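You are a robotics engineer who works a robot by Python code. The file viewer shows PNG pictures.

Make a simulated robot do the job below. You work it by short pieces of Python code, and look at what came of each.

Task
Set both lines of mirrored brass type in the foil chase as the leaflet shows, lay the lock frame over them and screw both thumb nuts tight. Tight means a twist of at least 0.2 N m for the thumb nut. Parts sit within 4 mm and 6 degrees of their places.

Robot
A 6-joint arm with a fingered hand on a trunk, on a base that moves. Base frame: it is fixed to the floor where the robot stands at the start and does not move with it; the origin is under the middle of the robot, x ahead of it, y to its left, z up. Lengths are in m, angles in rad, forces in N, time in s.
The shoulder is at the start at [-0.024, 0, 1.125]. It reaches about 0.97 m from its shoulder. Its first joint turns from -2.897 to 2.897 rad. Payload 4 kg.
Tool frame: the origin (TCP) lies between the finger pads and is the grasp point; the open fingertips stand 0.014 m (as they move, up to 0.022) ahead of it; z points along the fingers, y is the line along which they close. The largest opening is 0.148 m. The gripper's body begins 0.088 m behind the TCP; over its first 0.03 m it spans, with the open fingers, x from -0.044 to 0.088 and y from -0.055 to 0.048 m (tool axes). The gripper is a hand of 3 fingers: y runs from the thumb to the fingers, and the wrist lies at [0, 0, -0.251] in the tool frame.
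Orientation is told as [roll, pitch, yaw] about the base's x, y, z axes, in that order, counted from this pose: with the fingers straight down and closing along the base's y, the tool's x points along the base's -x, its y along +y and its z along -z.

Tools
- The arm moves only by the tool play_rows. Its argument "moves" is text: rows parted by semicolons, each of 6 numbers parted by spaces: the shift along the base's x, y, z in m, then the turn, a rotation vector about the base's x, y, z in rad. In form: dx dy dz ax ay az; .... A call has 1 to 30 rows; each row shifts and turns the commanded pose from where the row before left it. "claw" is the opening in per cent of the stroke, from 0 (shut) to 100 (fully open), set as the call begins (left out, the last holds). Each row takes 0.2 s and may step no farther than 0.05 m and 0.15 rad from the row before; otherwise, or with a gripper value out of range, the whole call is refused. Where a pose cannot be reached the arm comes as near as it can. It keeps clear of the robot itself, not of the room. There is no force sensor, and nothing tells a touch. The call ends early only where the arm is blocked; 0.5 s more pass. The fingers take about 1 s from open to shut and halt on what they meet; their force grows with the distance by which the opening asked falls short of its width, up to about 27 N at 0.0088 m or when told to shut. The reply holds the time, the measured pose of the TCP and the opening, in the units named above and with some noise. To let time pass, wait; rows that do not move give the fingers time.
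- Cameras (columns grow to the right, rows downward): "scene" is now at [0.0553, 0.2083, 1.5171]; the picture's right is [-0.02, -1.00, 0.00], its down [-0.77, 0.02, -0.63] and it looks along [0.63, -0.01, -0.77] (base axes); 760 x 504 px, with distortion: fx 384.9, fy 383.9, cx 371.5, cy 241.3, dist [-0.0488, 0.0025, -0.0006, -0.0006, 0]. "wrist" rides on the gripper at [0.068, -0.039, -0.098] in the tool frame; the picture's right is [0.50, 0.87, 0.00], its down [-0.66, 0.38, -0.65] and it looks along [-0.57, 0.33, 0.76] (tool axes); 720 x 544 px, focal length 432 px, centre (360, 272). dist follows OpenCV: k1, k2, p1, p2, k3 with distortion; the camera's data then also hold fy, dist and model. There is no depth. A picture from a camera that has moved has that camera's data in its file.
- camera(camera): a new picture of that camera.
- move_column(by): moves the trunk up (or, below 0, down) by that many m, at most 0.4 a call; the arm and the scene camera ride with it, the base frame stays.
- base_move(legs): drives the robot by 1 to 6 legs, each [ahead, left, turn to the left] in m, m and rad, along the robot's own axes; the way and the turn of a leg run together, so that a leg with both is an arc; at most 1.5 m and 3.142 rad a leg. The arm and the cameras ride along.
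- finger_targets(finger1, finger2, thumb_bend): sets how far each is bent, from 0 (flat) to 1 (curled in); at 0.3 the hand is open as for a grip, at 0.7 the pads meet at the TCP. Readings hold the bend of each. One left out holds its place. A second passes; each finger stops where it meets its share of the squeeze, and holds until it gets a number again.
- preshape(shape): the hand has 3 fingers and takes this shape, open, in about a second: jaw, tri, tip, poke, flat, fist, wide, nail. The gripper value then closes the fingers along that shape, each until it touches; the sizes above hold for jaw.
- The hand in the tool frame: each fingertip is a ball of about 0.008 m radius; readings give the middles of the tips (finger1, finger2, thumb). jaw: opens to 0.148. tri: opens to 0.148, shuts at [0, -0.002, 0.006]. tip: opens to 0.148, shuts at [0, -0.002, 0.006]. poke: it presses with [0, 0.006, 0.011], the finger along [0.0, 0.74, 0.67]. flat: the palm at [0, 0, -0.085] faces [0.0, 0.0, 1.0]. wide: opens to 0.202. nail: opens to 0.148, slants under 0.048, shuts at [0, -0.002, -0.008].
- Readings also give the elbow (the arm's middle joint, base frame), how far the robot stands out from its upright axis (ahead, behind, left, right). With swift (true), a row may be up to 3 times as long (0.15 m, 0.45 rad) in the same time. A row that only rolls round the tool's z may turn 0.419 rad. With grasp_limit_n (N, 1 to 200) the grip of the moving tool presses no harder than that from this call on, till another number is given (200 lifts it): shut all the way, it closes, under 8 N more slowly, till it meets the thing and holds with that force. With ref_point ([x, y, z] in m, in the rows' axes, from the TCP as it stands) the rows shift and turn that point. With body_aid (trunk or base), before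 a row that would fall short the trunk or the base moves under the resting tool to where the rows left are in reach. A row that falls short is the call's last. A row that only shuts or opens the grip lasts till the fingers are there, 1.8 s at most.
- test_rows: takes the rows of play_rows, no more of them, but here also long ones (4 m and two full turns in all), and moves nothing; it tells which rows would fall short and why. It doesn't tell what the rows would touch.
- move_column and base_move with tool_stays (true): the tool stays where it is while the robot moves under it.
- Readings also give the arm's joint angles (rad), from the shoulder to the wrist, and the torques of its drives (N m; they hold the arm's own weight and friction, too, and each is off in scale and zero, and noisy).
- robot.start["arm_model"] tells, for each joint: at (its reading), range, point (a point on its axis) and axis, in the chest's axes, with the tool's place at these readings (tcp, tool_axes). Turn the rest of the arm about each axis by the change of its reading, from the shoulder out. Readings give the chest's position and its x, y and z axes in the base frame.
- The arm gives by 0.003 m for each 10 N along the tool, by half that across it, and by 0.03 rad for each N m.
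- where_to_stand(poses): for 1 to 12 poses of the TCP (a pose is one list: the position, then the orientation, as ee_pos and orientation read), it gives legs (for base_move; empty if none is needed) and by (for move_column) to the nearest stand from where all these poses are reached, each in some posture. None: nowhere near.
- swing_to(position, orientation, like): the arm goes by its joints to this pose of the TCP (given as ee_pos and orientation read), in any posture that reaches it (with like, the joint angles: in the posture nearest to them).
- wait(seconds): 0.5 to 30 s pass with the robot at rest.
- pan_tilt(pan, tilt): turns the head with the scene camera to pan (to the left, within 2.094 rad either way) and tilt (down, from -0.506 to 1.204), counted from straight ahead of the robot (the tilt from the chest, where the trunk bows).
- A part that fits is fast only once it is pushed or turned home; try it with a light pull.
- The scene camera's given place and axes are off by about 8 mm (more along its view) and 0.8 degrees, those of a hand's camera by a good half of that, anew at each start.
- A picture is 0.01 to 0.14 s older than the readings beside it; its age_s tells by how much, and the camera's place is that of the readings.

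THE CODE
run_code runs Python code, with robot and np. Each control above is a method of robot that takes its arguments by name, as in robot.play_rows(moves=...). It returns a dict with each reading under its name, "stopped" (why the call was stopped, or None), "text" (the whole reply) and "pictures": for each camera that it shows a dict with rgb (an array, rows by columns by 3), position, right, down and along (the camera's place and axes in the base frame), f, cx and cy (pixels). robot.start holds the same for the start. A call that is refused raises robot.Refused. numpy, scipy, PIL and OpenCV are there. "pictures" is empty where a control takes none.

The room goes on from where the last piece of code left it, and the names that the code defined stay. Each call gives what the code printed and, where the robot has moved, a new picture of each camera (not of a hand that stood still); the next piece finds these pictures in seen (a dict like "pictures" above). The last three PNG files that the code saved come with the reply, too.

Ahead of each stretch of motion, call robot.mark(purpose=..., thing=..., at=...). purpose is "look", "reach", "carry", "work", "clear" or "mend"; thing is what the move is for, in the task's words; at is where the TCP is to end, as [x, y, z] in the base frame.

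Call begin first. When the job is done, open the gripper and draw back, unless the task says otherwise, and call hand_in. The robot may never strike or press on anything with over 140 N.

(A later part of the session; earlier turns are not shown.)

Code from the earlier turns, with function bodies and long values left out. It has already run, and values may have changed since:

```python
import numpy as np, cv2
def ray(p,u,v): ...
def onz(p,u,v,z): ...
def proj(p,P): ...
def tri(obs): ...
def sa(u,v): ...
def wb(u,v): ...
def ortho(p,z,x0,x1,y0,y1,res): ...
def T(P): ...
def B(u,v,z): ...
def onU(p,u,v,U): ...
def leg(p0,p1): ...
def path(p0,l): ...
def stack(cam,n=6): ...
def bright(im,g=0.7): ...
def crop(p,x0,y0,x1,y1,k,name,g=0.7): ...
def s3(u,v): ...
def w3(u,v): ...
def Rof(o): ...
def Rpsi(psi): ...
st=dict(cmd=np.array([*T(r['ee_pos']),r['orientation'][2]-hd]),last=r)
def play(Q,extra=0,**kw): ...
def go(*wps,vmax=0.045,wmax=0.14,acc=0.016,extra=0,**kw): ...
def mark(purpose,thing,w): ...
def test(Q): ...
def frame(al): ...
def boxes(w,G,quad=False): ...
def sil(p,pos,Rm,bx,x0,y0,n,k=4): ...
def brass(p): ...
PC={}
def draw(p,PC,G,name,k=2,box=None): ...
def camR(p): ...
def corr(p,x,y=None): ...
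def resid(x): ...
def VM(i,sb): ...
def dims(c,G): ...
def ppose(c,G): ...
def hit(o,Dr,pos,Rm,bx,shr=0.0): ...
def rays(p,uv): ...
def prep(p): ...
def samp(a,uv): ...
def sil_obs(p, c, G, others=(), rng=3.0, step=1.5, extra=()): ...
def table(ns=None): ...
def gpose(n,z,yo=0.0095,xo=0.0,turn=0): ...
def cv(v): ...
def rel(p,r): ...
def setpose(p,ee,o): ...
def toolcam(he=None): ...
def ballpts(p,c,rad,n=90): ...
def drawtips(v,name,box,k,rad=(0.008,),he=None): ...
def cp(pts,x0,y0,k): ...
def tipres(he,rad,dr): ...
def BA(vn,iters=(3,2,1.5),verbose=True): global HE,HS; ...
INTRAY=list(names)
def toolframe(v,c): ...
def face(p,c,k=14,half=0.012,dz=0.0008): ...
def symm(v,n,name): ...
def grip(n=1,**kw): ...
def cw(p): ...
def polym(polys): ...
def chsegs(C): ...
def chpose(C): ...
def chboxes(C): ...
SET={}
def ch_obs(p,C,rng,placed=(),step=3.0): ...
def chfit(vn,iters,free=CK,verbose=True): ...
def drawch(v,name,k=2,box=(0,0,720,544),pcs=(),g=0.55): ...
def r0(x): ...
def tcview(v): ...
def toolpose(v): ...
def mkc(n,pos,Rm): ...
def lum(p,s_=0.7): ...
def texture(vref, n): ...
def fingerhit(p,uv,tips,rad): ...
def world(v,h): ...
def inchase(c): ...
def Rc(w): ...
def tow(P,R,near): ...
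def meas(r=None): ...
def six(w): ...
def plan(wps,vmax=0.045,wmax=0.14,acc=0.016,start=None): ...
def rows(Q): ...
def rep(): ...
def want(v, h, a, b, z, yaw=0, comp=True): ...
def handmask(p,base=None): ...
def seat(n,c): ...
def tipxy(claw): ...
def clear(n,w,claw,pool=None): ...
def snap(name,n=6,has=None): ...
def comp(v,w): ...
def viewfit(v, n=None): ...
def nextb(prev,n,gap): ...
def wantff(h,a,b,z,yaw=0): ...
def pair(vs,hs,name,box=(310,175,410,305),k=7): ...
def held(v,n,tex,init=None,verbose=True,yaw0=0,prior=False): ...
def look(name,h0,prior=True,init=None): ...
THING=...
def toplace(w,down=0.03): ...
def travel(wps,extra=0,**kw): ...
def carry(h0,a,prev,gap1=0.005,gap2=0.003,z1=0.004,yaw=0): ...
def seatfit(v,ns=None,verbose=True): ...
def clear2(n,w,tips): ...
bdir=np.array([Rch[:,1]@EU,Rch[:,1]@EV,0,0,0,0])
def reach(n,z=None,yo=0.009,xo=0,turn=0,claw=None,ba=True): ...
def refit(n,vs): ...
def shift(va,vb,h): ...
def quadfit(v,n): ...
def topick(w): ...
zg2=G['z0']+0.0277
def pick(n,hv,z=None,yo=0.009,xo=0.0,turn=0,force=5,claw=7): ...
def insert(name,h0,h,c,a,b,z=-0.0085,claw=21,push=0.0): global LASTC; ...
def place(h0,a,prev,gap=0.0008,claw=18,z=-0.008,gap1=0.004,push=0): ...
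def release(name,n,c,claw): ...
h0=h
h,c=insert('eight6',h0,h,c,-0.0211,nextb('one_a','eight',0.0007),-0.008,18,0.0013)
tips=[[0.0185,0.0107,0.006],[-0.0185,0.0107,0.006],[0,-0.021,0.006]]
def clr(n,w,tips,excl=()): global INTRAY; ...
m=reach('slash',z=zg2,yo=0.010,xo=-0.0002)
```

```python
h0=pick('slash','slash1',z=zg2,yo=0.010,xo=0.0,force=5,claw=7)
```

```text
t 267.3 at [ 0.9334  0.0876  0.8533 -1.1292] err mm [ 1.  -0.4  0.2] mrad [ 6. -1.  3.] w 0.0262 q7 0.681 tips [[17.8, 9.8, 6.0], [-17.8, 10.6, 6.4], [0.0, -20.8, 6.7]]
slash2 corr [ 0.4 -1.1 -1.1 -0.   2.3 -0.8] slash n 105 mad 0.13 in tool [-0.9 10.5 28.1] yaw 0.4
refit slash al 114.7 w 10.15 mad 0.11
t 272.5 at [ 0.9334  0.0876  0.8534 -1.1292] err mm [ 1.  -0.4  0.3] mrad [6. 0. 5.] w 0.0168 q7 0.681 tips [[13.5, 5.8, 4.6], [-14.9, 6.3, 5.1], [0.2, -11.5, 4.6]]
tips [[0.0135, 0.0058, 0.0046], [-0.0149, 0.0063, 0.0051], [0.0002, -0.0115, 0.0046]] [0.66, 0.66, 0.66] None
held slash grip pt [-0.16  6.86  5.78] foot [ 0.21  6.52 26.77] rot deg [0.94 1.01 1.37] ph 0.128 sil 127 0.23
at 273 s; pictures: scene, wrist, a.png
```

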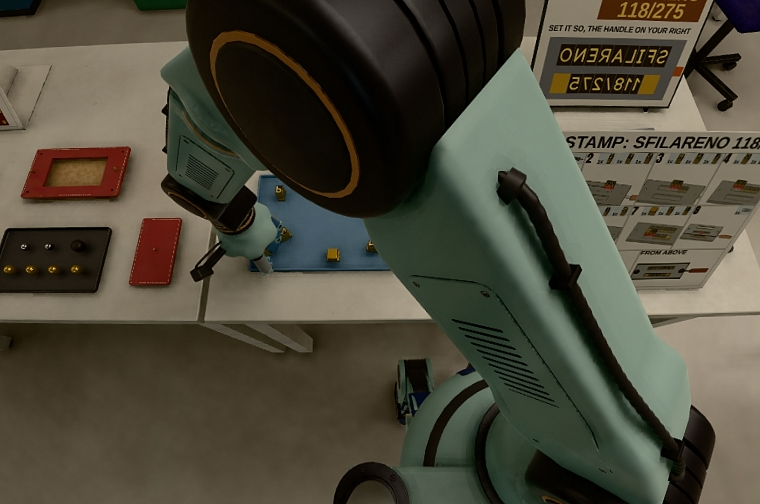

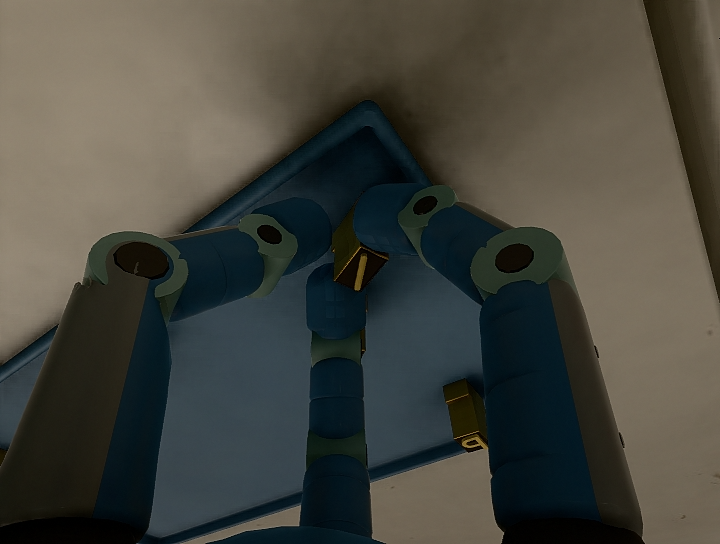

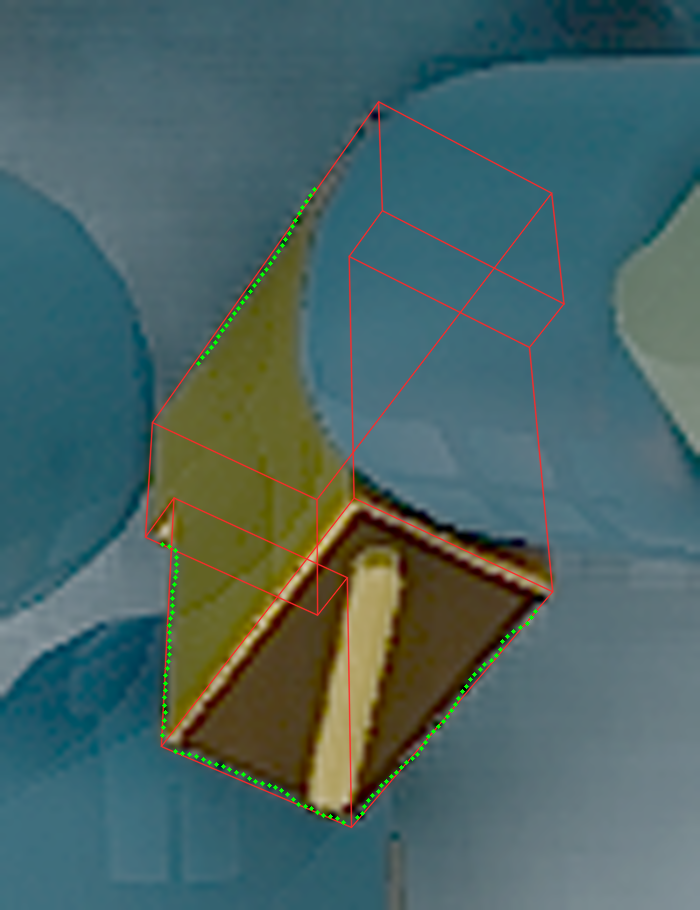

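```python
h,c=place(h0,-0.0211,'eight',gap=0.0007,claw=18,z=-0.008,push=0.0015)
```

```text
rows 23 wmax 0.14
t 278.0 at [ 0.2724  0.2949  0.8717 -3.0262] err mm [-0.6 -0.2 -0.7] mrad [-2.  5.  2.] w 0.0168 q7 0.949 tips [[13.5, 5.8, 4.6], [-14.9, 6.3, 5.1], [0.2, -11.5, 4.6]]
slash4 view corr [ 0.5  0.5 -0.3  0.2 -0.7 -1. ] shift px [ 0.96 -0.61 -0.02 -0.01]
held slash grip pt [-0.04  7.12  6.06] foot [ 0.36  6.42 27.04] rot deg [1.92 1.08 1.13] ph 0.449 sil 80 0.42
in chase mm [-21.6   -0.63   3.61] deg [ 1.14  0.22 -0.01]
t 280.2 at [ 0.2708  0.2974  0.8694 -3.0241] err mm [ 0.3  1.8 -0.4] mrad [-0.  2.  0.] w 0.0168 q7 0.967 tips [[13.5, 5.8, 4.6], [-14.9, 6.3, 5.1], [0.2, -11.5, 4.6]]
slash5 view corr [-0.3  1.3 -0.8  1.5 -1.4 -2.7] shift px [ 0.98 -0.48 -0.02 -0.01]
held slash grip pt [-0.05  7.09  6.03] foot [ 0.34  6.29 27.01] rot deg [2.2  1.05 0.99] ph 0.454 sil 80 0.41
in chase mm [-20.14  -3.09   1.01] deg [ 0.36 -0.12  0.16]
target b -0.0037167733752898526
t 283.4 at [ 0.269   0.2959  0.8608 -3.0241] err mm [0.7 1.  0. ] mrad [-0.  3. -2.] w 0.0169 q7 0.962 tips [[13.7, 4.2, 5.1], [-13.4, 5.1, 4.6], [0.2, -11.5, 4.6]]
slash6i view corr [ 0.1  0.9 -0.4  0.3 -0.1 -2.9] shift px [-1.23 -1.18 -0.01 -0.  ]
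held slash grip pt [-0.02  6.55  6.14] foot [ 0.39  5.5  27.11] rot deg [2.87 1.08 1.59] ph 0.459 sil 78 0.34
in chase mm [-21.19  -3.77  -7.34] deg [ 1.04 -0.17 -0.46]
t 284.6 at [ 0.2686  0.2956  0.861  -3.0251] err mm [0.3 0.7 0.2] mrad [-1.  2.  0.] w 0.0265 q7 0.962 tips [[18.9, 11.4, 6.2], [-18.2, 10.1, 6.2], [-0.2, -21.1, 6.4]]
tips [[0.0189, 0.0114, 0.0062], [-0.0182, 0.0101, 0.0062], [-0.0002, -0.0211, 0.0064]] [0.63, 0.63, 0.63] None
[-0.01] S a20.5 b-54.35 y0.3 e0.60 [0.20] F a20.7 b-41.37 y0.7 e0.47 [0.57] I a20.5 b-30.06 y-0.2 e0.52 [0.57] L a21.2 b-19.04 y-0.5 e0.81 [0.27] A a20.8 b-5.37 y-0.6 e0.60 [0.35] R a21.3 b9.27 y-0.2 e0.31 [0.18] E a20.6 b22.62 y0.1 e0.35 [-0.01] N a20.6 b36.10 y-0.1 e0.48 [0.11] O a21.0 b51.00 y0.1 e0.16 | left 2.27
[0.94] Qa a-21.8 b-50.68 y0.1 e0.07 [0.35] one_b a-21.5 b-36.46 y0.8 e0.35 [0.05] one_a a-21.8 b-27.32 y-0.3 e0.41 [0.45] eight a-20.9 b-15.94 y0.0 e0.21 [0.32] slash a-21.6 b-4.23 y-0.2 e0.44 | left 60.16
at 285 s; pictures: scene, wrist, a.png
```

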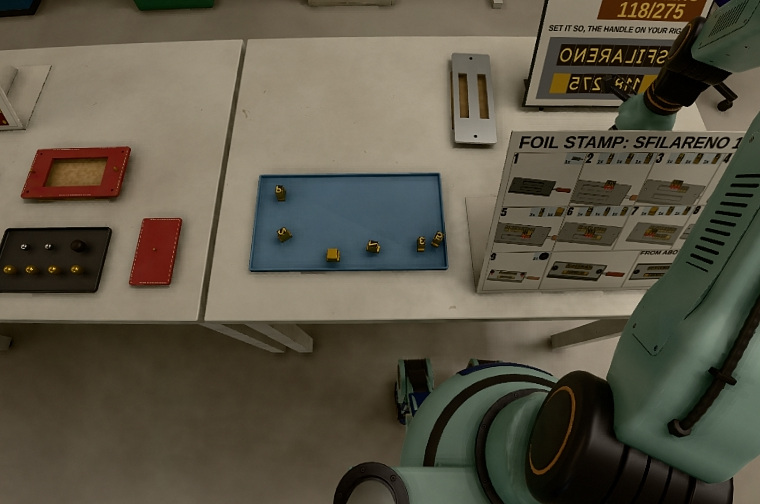

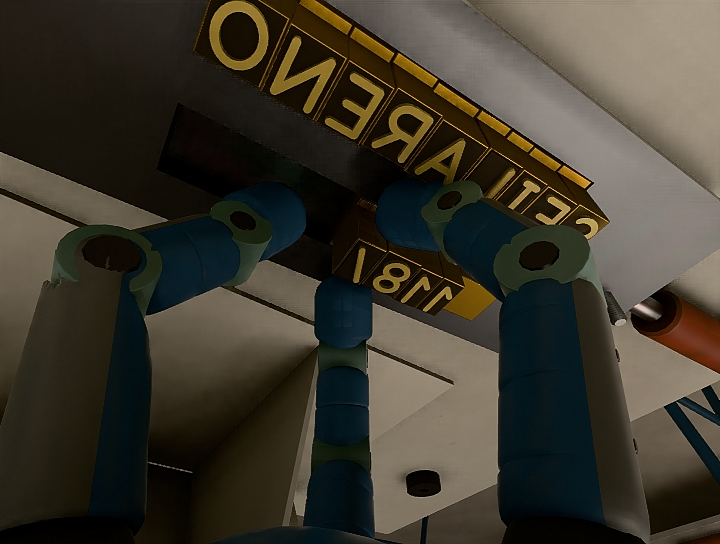

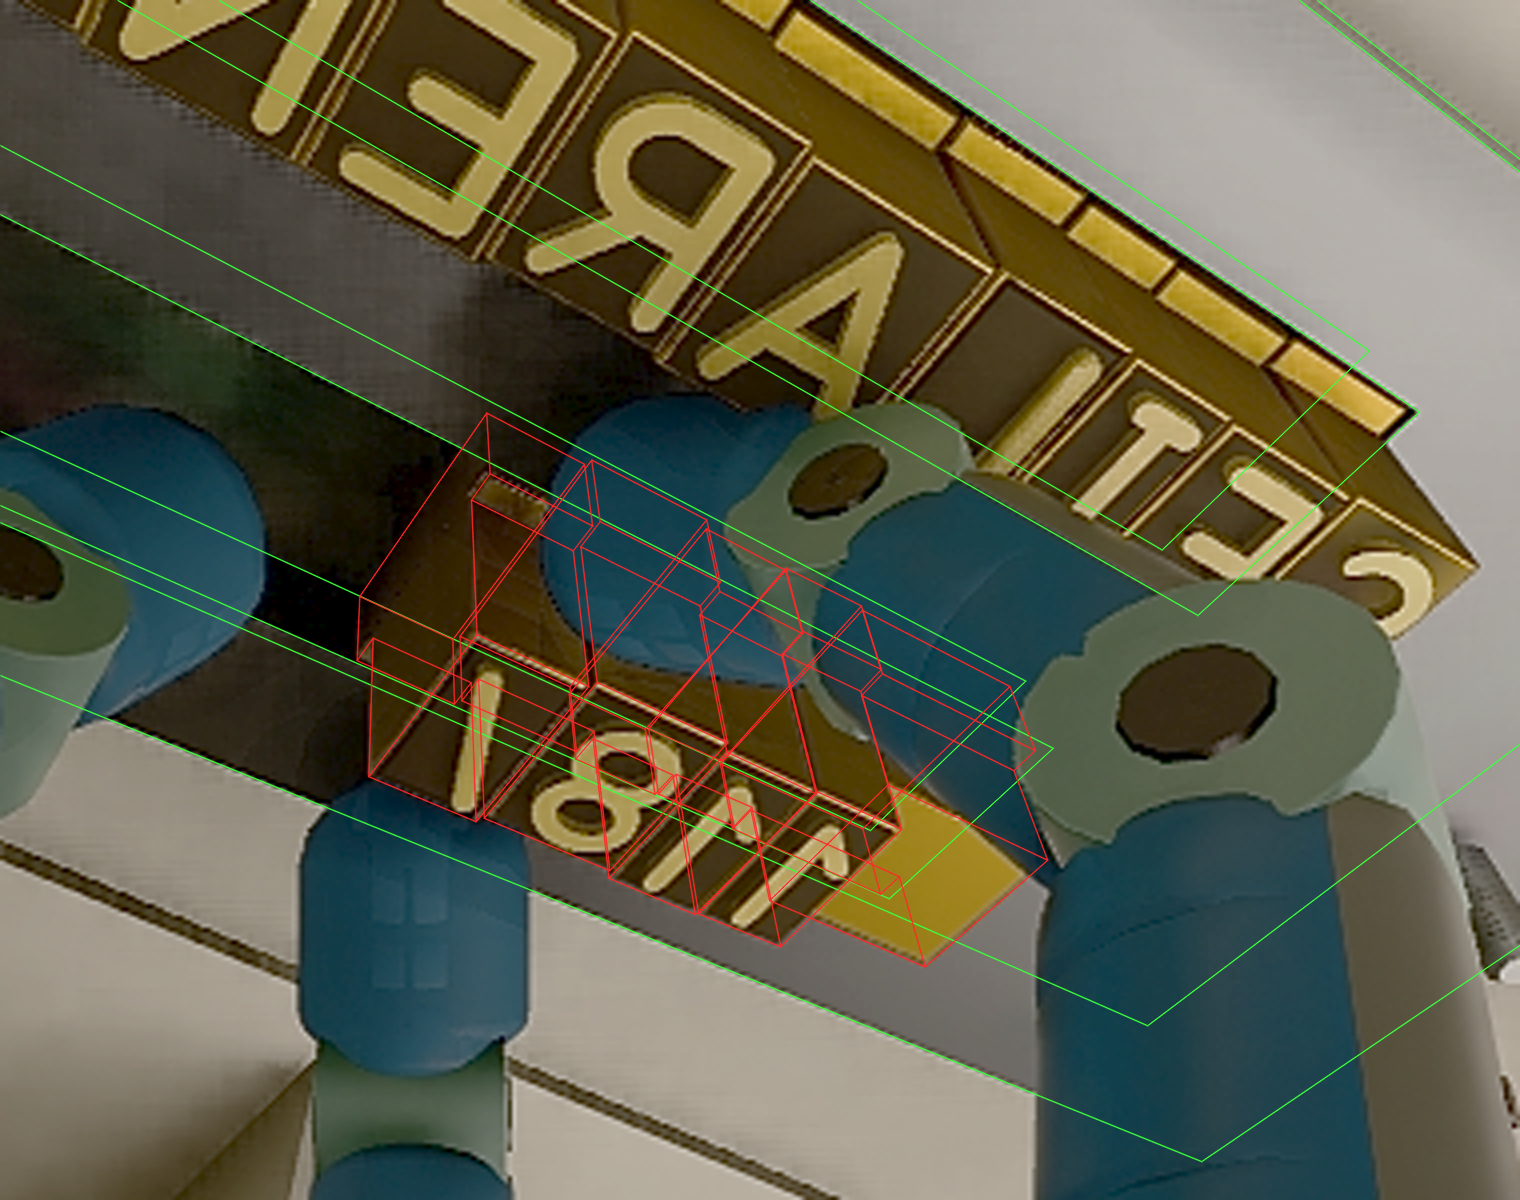

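```python
m=reach('two',z=zg2,yo=0.0095); print(m)
```

```text
rows 22 wmax 0.14
t 289.4 at [ 0.9008  0.1217  0.8738 -0.9552] err mm [ 2.2  0.4 -1.3] mrad [-1. -7.  4.] w 0.0268 q7 0.412 tips [[17.6, 11.4, 5.8], [-18.2, 10.0, 5.6], [-0.2, -21.1, 6.4]]
two1 corr [-0.7 -0.9  0.3  1.   0.2  0.3] two n 119 mad 0.18 in tool [-0.   8.2 50. ] yaw -0.0
two    [0.9042 0.129 ] al 125.3 w 12.86
[ 0.0051 -0.0005 -0.0076  0.0024  0.0062  0.004 ] 0.8239807237926139
['0.6 two', '1.2 two', '15.9 two']
0.6
at 289 s; pictures: scene, wrist
```

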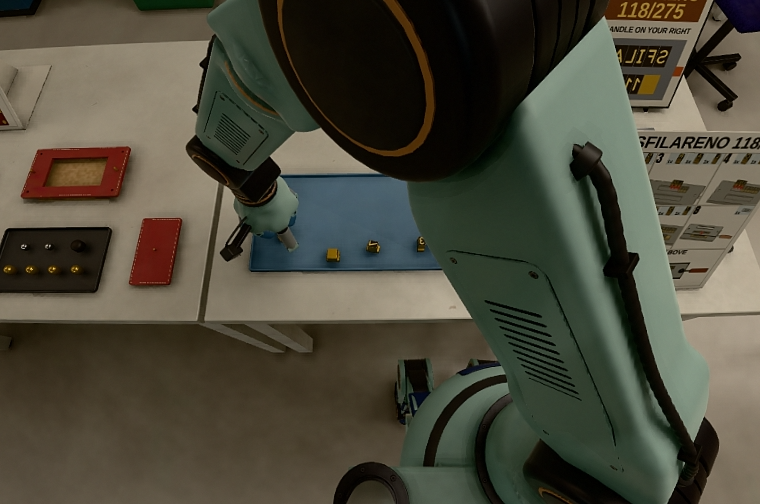

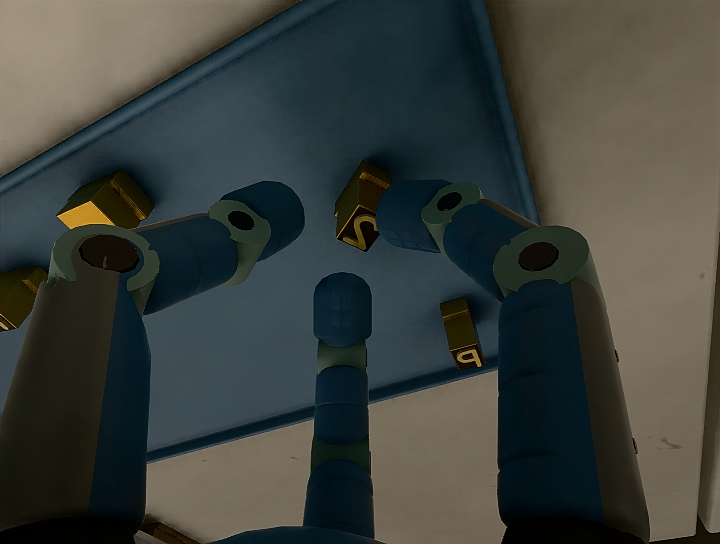

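```python
h0=pick('two','two1',z=zg2,yo=0.0095,xo=0.0,force=5,claw=7)
```

```text
t 290.4 at [ 0.8988  0.1202  0.8526 -0.9512] err mm [ 1.3 -0.3 -0.2] mrad [ 3. -1.  4.] w 0.0268 q7 0.403 tips [[17.6, 11.4, 5.8], [-18.2, 10.0, 5.6], [-0.2, -21.1, 6.4]]
two2 corr [-0.2 -0.9  0.2 -0.1 -0.4 -2. ] two n 131 mad 0.14 in tool [ 0.1 10.2 28.8] yaw 0.1
refit two al 125.1 w 12.62 mad 0.13
t 291.2 at [ 0.8989  0.1206  0.8524 -0.9512] err mm [ 1.5  0.1 -0.4] mrad [3. 0. 4.] w 0.017 q7 0.403 tips [[14.6, 6.7, 4.9], [-14.2, 6.8, 4.9], [0.1, -11.5, 4.5]]
tips [[0.0146, 0.0067, 0.0049], [-0.0142, 0.0068, 0.0049], [0.0001, -0.0115, 0.0045]] [0.66, 0.66, 0.66] None
held two grip pt [0.09 6.37 6.58] foot [-0.01  5.91 27.58] rot deg [ 1.27 -0.28 -0.17] ph 0.131 sil 141 0.12
at 292 s; pictures: scene, wrist, a.png
```

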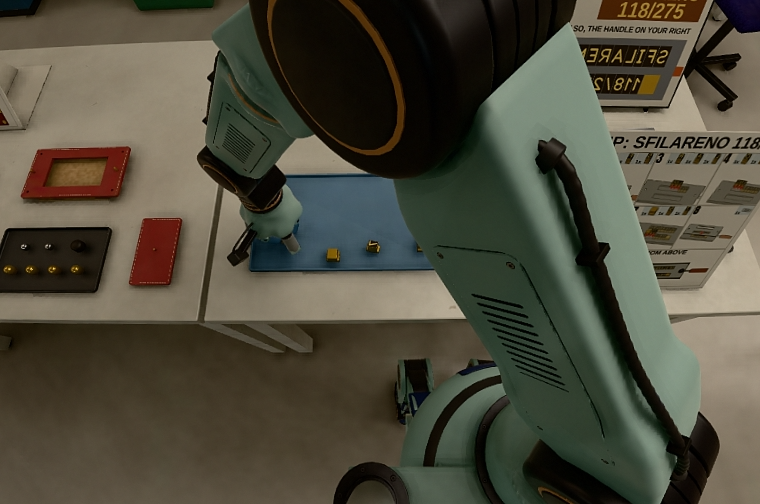

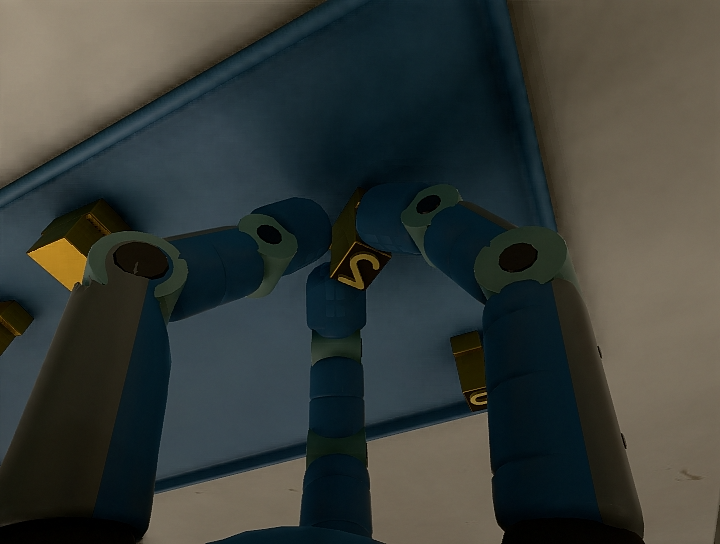

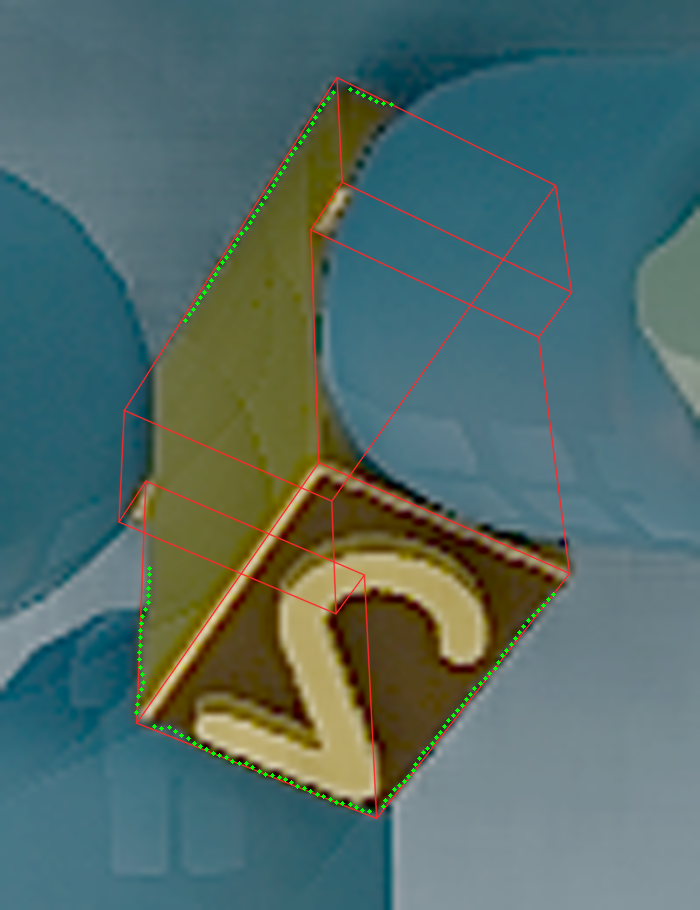

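```python
def place2(h0,a,prev,gap=0.0007,claw=18,z=-0.008,gap1=0.004,push=0,z1=0.0045):
    n=h0['n']; INTRAY.remove(n)
    w=wantff(h0,a,nextb(prev,n,gap1),z1,0); mark('carry',THING[n],w-[0.002,0,z1+0.0085,0,0,0])
    travel(toplace(w),extra=1)
    h,c=look(n+'4',h0); sh=shift(h0['v'],n+'4',h0)
    if np.hypot(*sh[:2])>4 or abs(sh[3])>0.04: print('SHIFTED'); pair([h0['v'],n+'4'],[h0,h],'a.png'); return h0,h,c
    if np.hypot(*sh[:2])>1.5: h0=h
    go(want(n+'4',h,a,nextb(prev,n,gap),0.0012,0),extra=1)
    h,c=look(n+'5',h0); print('target b',nextb(prev,n,gap)); pair([h0['v'],n+'5'],[h0,h],'a.png')
    p,rv=inchase(c)
    if abs(p[0]-a)<0.001 and abs(p[1]-nextb(prev,n,gap))<0.001 and 0.0003<p[2]<0.003 and np.abs(rv).max()<0.03: return (h0,*insert(n+'6',h0,h,c,a,nextb(prev,n,gap),z,claw,push))
    print('NOT INSERTED'); return h0,h,c
h0,h,c=place2(h0,-0.0211,'slash',gap=0.0007,claw=18,z=-0.008,push=0.0018)
```

```text
rows 22 wmax 0.14
t 296.5 at [ 0.2844  0.2954  0.8727 -3.0495] err mm [ 1.1  1.8 -0.4] mrad [-1. -2.  1.] w 0.0169 q7 0.977 tips [[15.2, 6.4, 5.3], [-14.2, 6.8, 4.9], [0.1, -11.5, 4.5]]
two4 view corr [-1.4  1.2 -0.6  0.1 -1.5  0.4] shift px [ 0.68 -0.33 -0.    0.01]
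held two grip pt [0.18 6.5  6.76] foot [ 0.09  5.72 27.74] rot deg [ 2.15 -0.24  0.13] ph 0.395 sil 92 0.2
in chase mm [-21.18  10.41   3.71] deg [ 0.73 -0.2  -0.25]
t 298.6 at [ 0.2812  0.2957  0.8707 -3.0405] err mm [0.  1.8 0.1] mrad [ 3. -1. -6.] w 0.0169 q7 0.977 tips [[15.2, 6.4, 5.3], [-14.2, 6.8, 4.9], [0.1, -11.5, 4.5]]
two5 view corr [-0.3  2.1 -0.6 -2.1 -0.5  0.4] shift px [ 0.64 -0.33 -0.    0.  ]
held two grip pt [0.2  6.48 6.73] foot [ 0.11  5.65 27.71] rot deg [ 2.25 -0.24  0.08] ph 0.392 sil 95 0.21
in chase mm [-21.18   8.39   1.81] deg [ 0.38 -0.22  0.32]
target b 0.007845517518360778
t 302.5 at [ 0.2794  0.2953  0.8613 -3.0385] err mm [0.6 1.1 0.5] mrad [ 5.  0. -4.] w 0.0167 q7 0.974 tips [[15.0, 4.2, 4.3], [-14.0, 4.3, 4.9], [0.1, -11.5, 4.5]]
two6i view corr [-0.1  0.8 -0.9 -1.5 -1.1 -2.2] shift px [-2.9  -0.98  0.   -0.01]
held two grip pt [0.16 5.23 6.62] foot [ 0.05  3.78 27.57] rot deg [ 3.95 -0.32  0.44] ph 0.380 sil 76 0.19
in chase mm [-20.67   8.06  -7.8 ] deg [ 2.06 -0.01 -0.07]
NOT IN
at 303 s; pictures: scene, wrist, a.png
```

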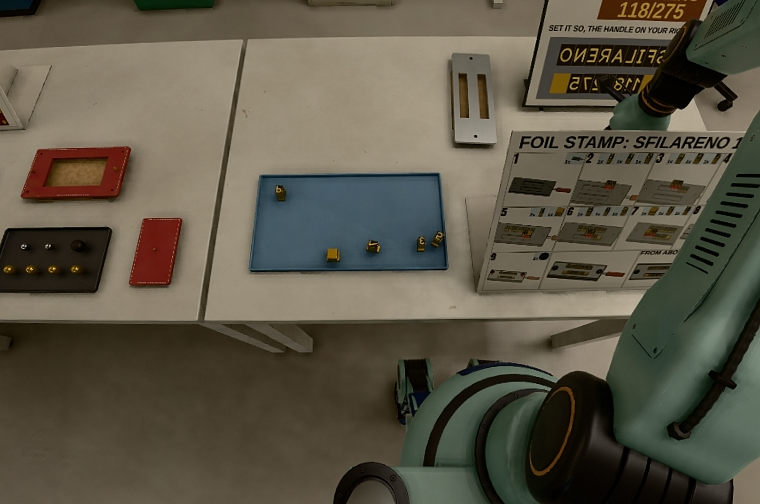

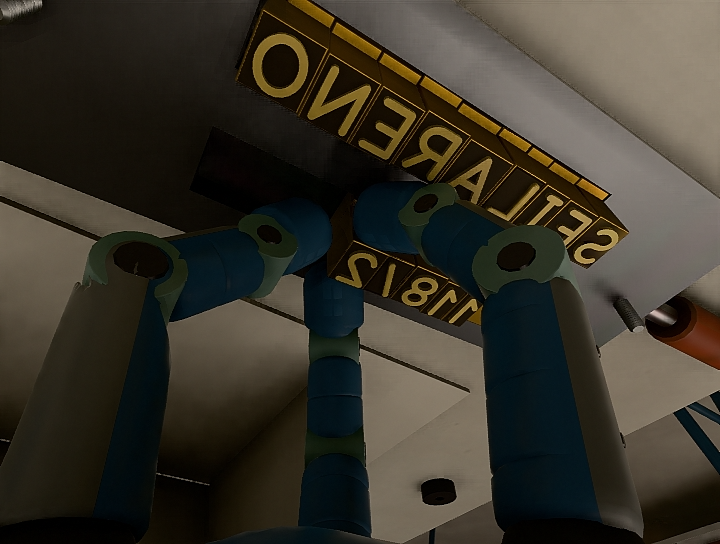

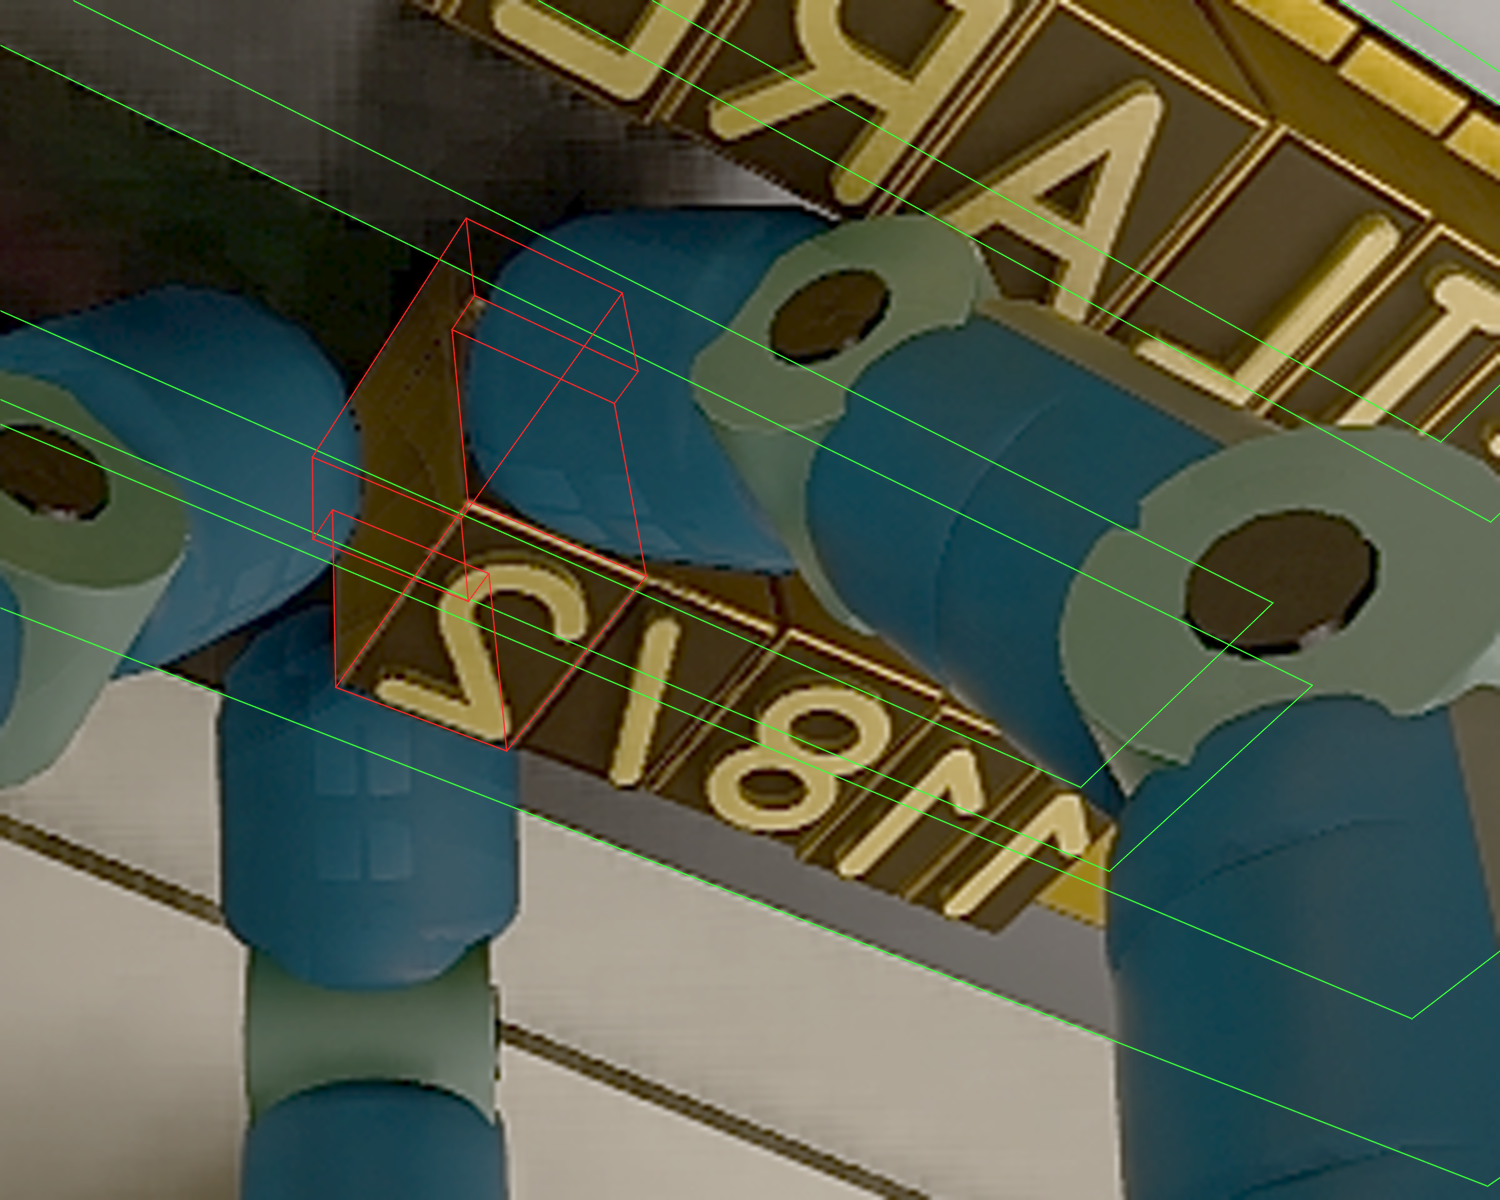

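```python
def release2(name,n,c,claw,back=0.001):
    mark('clear',THING[n],st['cmd']+bdir*back)
    r=play(np.array([st['cmd'],st['cmd']+bdir*back,st['cmd']+bdir*back,st['cmd']+bdir*back]),claw=claw); rep()
    if min(abs(r['fingertips'][0][0]),abs(r['fingertips'][1][0]))<0.0168: print('FINGERS NOT OPEN')
    p=snap(name,has=[]); p['mask']=handmask(p); p['sig']=(0.0007,0.002); seat(n,c); SET[n]['b']-=0.0007; p['placed']=list(SET.values()); chfit([name],(6,2.5,1.5),free=[],verbose=False)
    for m in SET:
        if PC[m]['q'] and abs(SET[m]['b']-SET[n]['b'])<0.04: quadfit(name,m)
    seatfit(name); drawch(name,'a.png',4,(240,80,620,380),[d for d in SET.values() if d['a']*SET[n]['a']>0])
release2('two6r','two',c,18,0.001)
```

```text
t 303.7 at [ 0.2801  0.2954  0.861  -3.0385] err mm [0.3 1.3 0.2] mrad [ 5. -2. -6.] w 0.0263 q7 0.977 tips [[18.4, 10.3, 5.6], [-19.4, 11.1, 6.1], [0.1, -21.7, 6.2]]
[-0.02] S a20.5 b-54.35 y0.3 e0.60 [0.19] F a20.7 b-41.37 y0.7 e0.47 [0.56] I a20.5 b-30.06 y-0.2 e0.55 [0.57] L a21.2 b-19.04 y-0.5 e0.63 [0.26] A a20.8 b-5.37 y-0.6 e0.84 [0.29] R a21.3 b9.22 y-0.1 e0.38 [0.13] E a20.6 b22.52 y0.3 e0.34 [-0.02] N a20.6 b36.00 y-0.3 e0.46 [0.56] O a21.2 b51.35 y0.0 e0.34 | left 1.91
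[0.94] Qa a-21.8 b-50.68 y0.1 e0.07 [0.26] one_b a-21.5 b-36.56 y1.0 e0.38 [-0.01] one_a a-21.8 b-27.47 y-0.4 e0.42 [0.43] eight a-21.0 b-16.11 y0.1 e0.22 [0.32] slash a-21.7 b-4.41 y0.0 e0.46 [0.74] two a-21.2 b7.71 y0.0 e0.38 | left 46.98
at 304 s; pictures: scene, wrist, a.png
```

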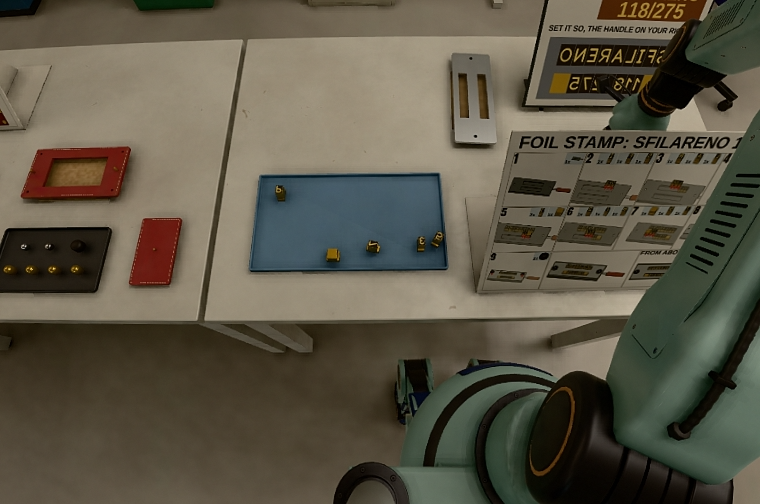

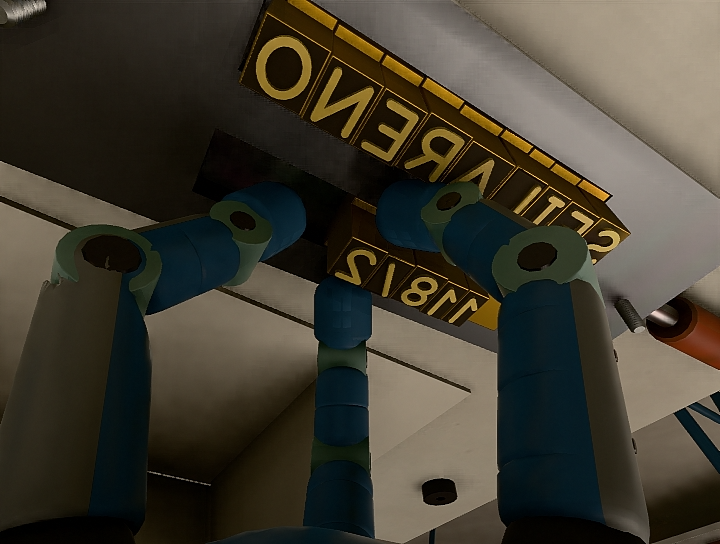

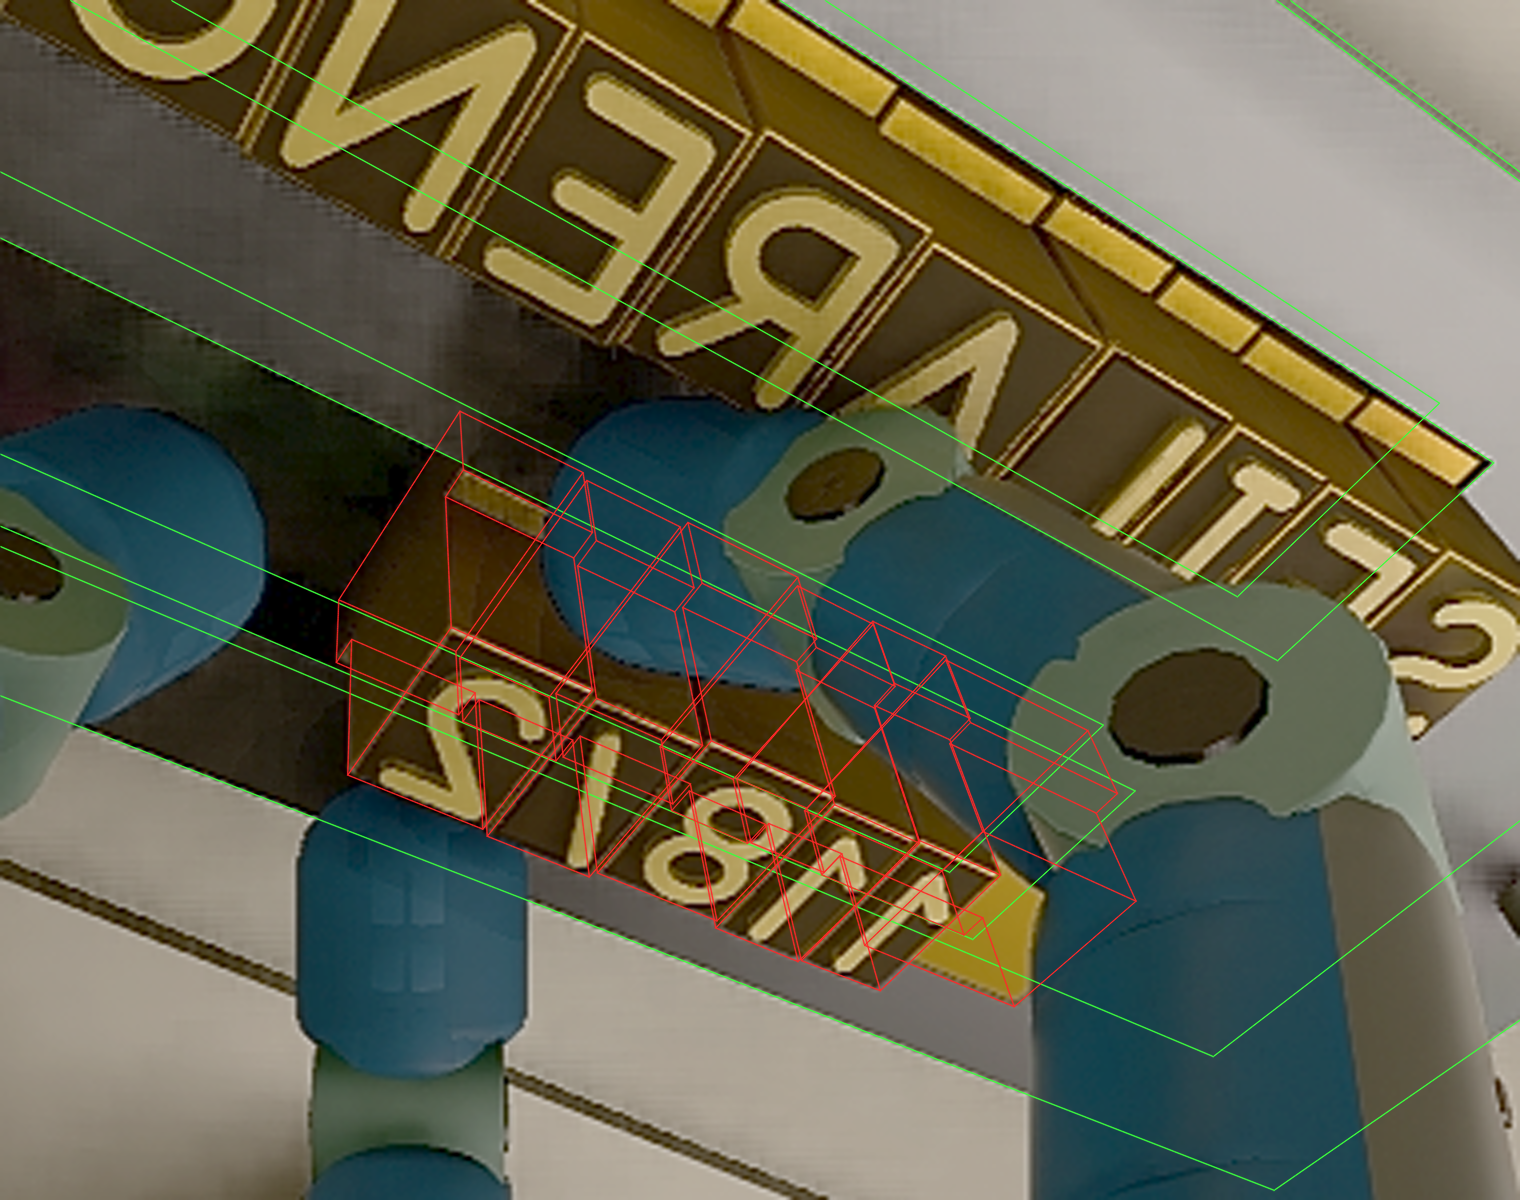

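```python
print(clr('seven',gpose('seven',zg2,0.0095,0,0),st['last']['fingertips'],['seven']), gpose('seven',zg2,0.0095,0,0))
m=reach('seven',z=zg2,yo=0.0095); print(m)
```

```text
['34.5 Qb', '42.8 three', '46.0 Qb'] [ 0.742   0.0972  0.8517 -1.7728]
rows 20 wmax 0.14
t 308.2 at [ 0.7429  0.0995  0.8738 -1.7742] err mm [ 0.9  2.3 -1.3] mrad [-1. -3. -3.] w 0.0271 q7 1.058 tips [[18.4, 10.3, 5.6], [-19.4, 11.1, 6.1], [0.1, -21.7, 6.2]]
seven1 corr [ 0.5  1.1  1.8 -0.6 -1.4 -0.8] seven n 122 mad 0.22 in tool [-2.3  8.2 51.7] yaw -0.1
seven  [0.74   0.1066] al 78.5 w 12.28
[ 0.005  -0.0005 -0.0077  0.0024  0.0067  0.0035] 0.8239380792780896
['1.4 seven', '2.4 seven', '16.8 seven']
1.4
at 308 s; pictures: scene, wrist
```

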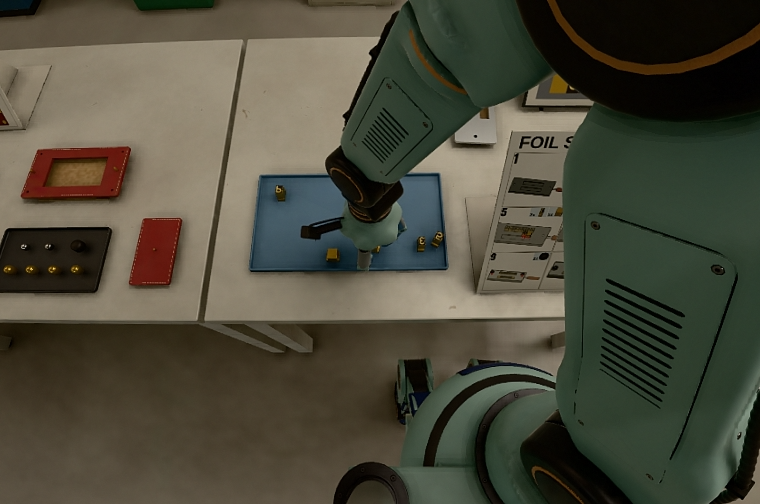

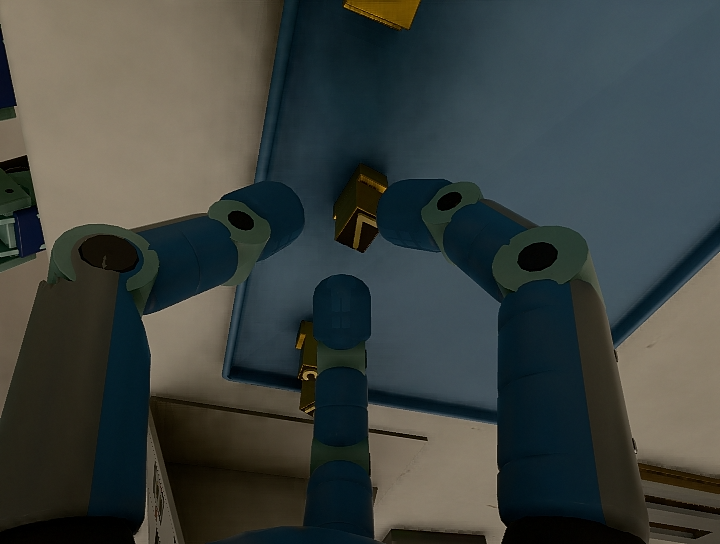

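```python
h0=pick('seven','seven1',z=zg2,yo=0.0095,xo=-0.0002,force=5,claw=7)
```

```text
t 309.3 at [ 0.7426  0.0976  0.851  -1.7692] err mm [ 2.3  1.9 -0.3] mrad [-1.  6.  0.] w 0.0271 q7 1.061 tips [[18.4, 10.3, 5.6], [-19.4, 11.1, 6.1], [0.1, -21.7, 6.2]]
seven2 corr [-0.6 -0.6  0.6 -2.   0.4  2. ] seven n 132 mad 0.18 in tool [-0.   9.1 27.6] yaw 0.2
refit seven al 78.8 w 12.29 mad 0.15
t 314.4 at [ 0.7428  0.0974  0.8509 -1.7692] err mm [ 2.5  1.8 -0.4] mrad [-1.  6.  0.] w 0.0174 q7 1.061 tips [[13.9, 5.5, 5.0], [-14.0, 6.5, 5.7], [0.1, -12.0, 4.6]]
tips [[0.0139, 0.0055, 0.005], [-0.014, 0.0065, 0.0057], [0.0001, -0.012, 0.0046]] [0.67, 0.66, 0.66] None
held seven grip pt [-1.06  5.45  5.25] foot [-0.68  4.87 26.24] rot deg [ 1.54  1.11 -4.08] ph 0.143 sil 142 0.16
at 315 s; pictures: scene, wrist, a.png
```

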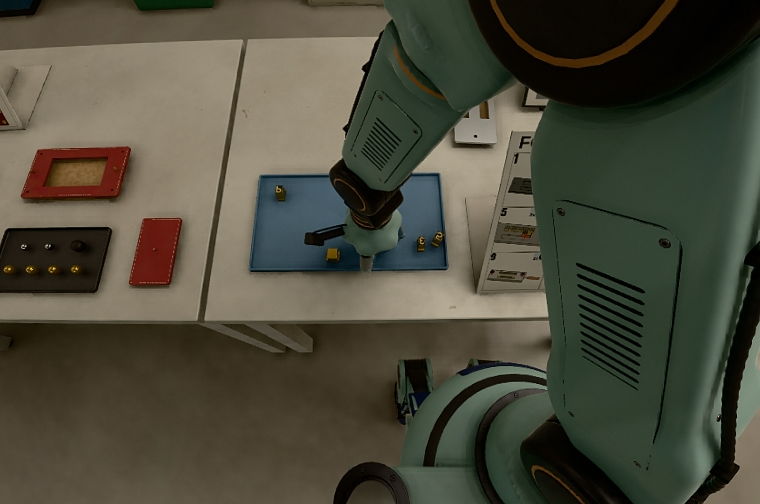

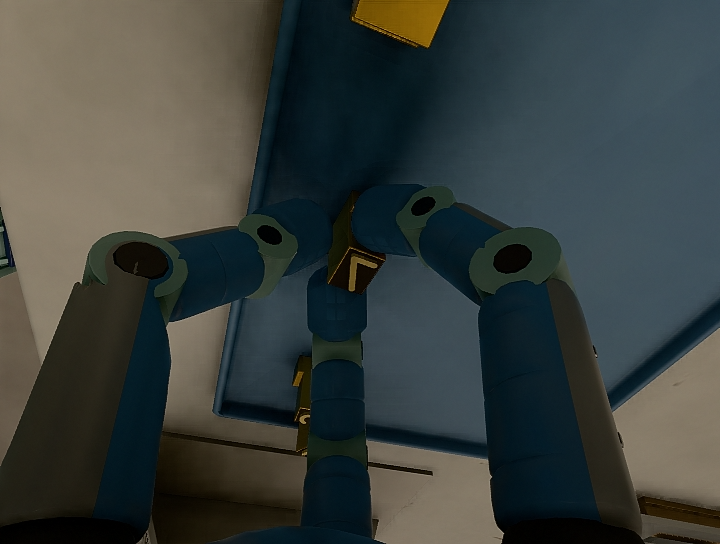

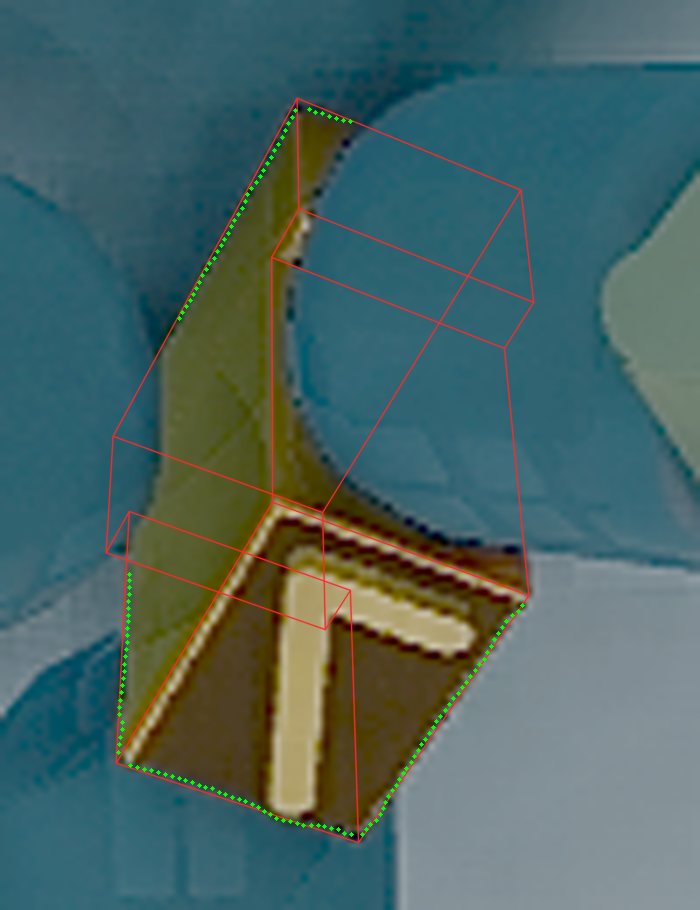

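```python
h0,h,c=place2(h0,-0.0211,'two',gap=0.0007,claw=18,z=-0.0073,push=0.0012)
```

```text
rows 20 wmax 0.14
t 319.1 at [ 0.2957  0.2954  0.8719 -3.1121] err mm [0.2 1.4 0.1] mrad [4. 1. 1.] w 0.0174 q7 1.096 tips [[13.9, 5.5, 5.0], [-14.0, 6.5, 5.7], [1.2, -12.5, 3.7]]
seven4 view corr [-0.5  1.3 -0.3 -0.   0.4 -3.1] shift px [ 0.29 -0.57 -0.01  0.01]
held seven grip pt [-0.99  5.52  5.41] foot [-0.61  4.93 26.4 ] rot deg [ 1.59  1.09 -4.06] ph 0.231 sil 103 0.26
in chase mm [-21.39  23.26   4.54] deg [-0.04  0.07  0.15]
t 320.9 at [ 0.2933  0.2959  0.8689 -3.1121] err mm [-0.   1.4  0.4] mrad [7. 0. 1.] w 0.0174 q7 1.094 tips [[13.9, 5.5, 5.0], [-14.0, 6.5, 5.7], [1.2, -12.5, 3.7]]
seven5 view corr [ 0.3  0.8 -0.5  0.7  1.2 -2.8] shift px [ 0.31 -0.54 -0.    0.  ]
held seven grip pt [-0.95  5.51  5.37] foot [-0.57  4.91 26.36] rot deg [ 1.59  1.11 -4.01] ph 0.238 sil 100 0.16
in chase mm [-20.24  21.17   1.41] deg [-0.08 -0.01  0.11]
target b 0.02099083304840808
t 324.0 at [ 0.2929  0.2957  0.8599 -3.1121] err mm [1.1 1.9 0.2] mrad [7. 0. 1.] w 0.0175 q7 1.091 tips [[13.9, 5.5, 5.0], [-15.0, 7.0, 5.2], [1.2, -12.5, 3.7]]
seven6i view corr [-0.5  1.3 -0.9  0.5  1.2 -2.9] shift px [-0.82 -0.2   0.   -0.  ]
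held seven grip pt [-0.97  5.2   5.36] foot [-0.56  4.53 26.34] rot deg [ 1.8   1.17 -4.07] ph 0.249 sil 85 0.19
in chase mm [-21.25  20.81  -8.  ] deg [ 0.13 -0.08  0.17]
t 325.5 at [ 0.2925  0.295   0.8603 -3.1131] err mm [0.7 1.2 0.6] mrad [ 6. -2.  3.] w 0.0277 q7 1.093 tips [[17.9, 10.4, 5.5], [-17.3, 11.3, 6.7], [0.2, -21.6, 6.1]]
tips [[0.0179, 0.0104, 0.0055], [-0.0173, 0.0113, 0.0067], [0.0002, -0.0216, 0.0061]] [0.63, 0.63, 0.63] None
[-0.46] S a21.2 b-54.79 y1.0 e0.37 [0.47] F a20.7 b-41.52 y0.3 e0.30 [0.70] I a20.5 b-30.06 y-0.2 e0.55 [0.55] L a21.2 b-19.04 y-0.5 e0.75 [0.25] A a20.8 b-5.37 y-0.6 e0.60 [0.28] R a21.3 b9.22 y-0.1 e0.53 [0.07] E a20.6 b22.47 y0.3 e0.35 [-0.05] N a20.6 b35.93 y-0.3 e0.42 [0.58] O a21.2 b51.32 y0.0 e0.30 | left 1.93
[0.94] Qa a-21.8 b-50.68 y0.1 e0.07 [0.25] one_b a-21.5 b-36.56 y1.0 e0.38 [-0.12] one_a a-21.8 b-27.58 y0.2 e0.41 [0.40] eight a-21.0 b-16.23 y0.2 e0.23 [0.34] slash a-21.7 b-4.49 y-0.1 e0.48 [0.57] two a-21.3 b7.58 y-0.0 e0.41 [0.51] seven a-21.7 b20.66 y0.2 e0.24 | left 34.19
at 326 s; pictures: scene, wrist, a.png
```

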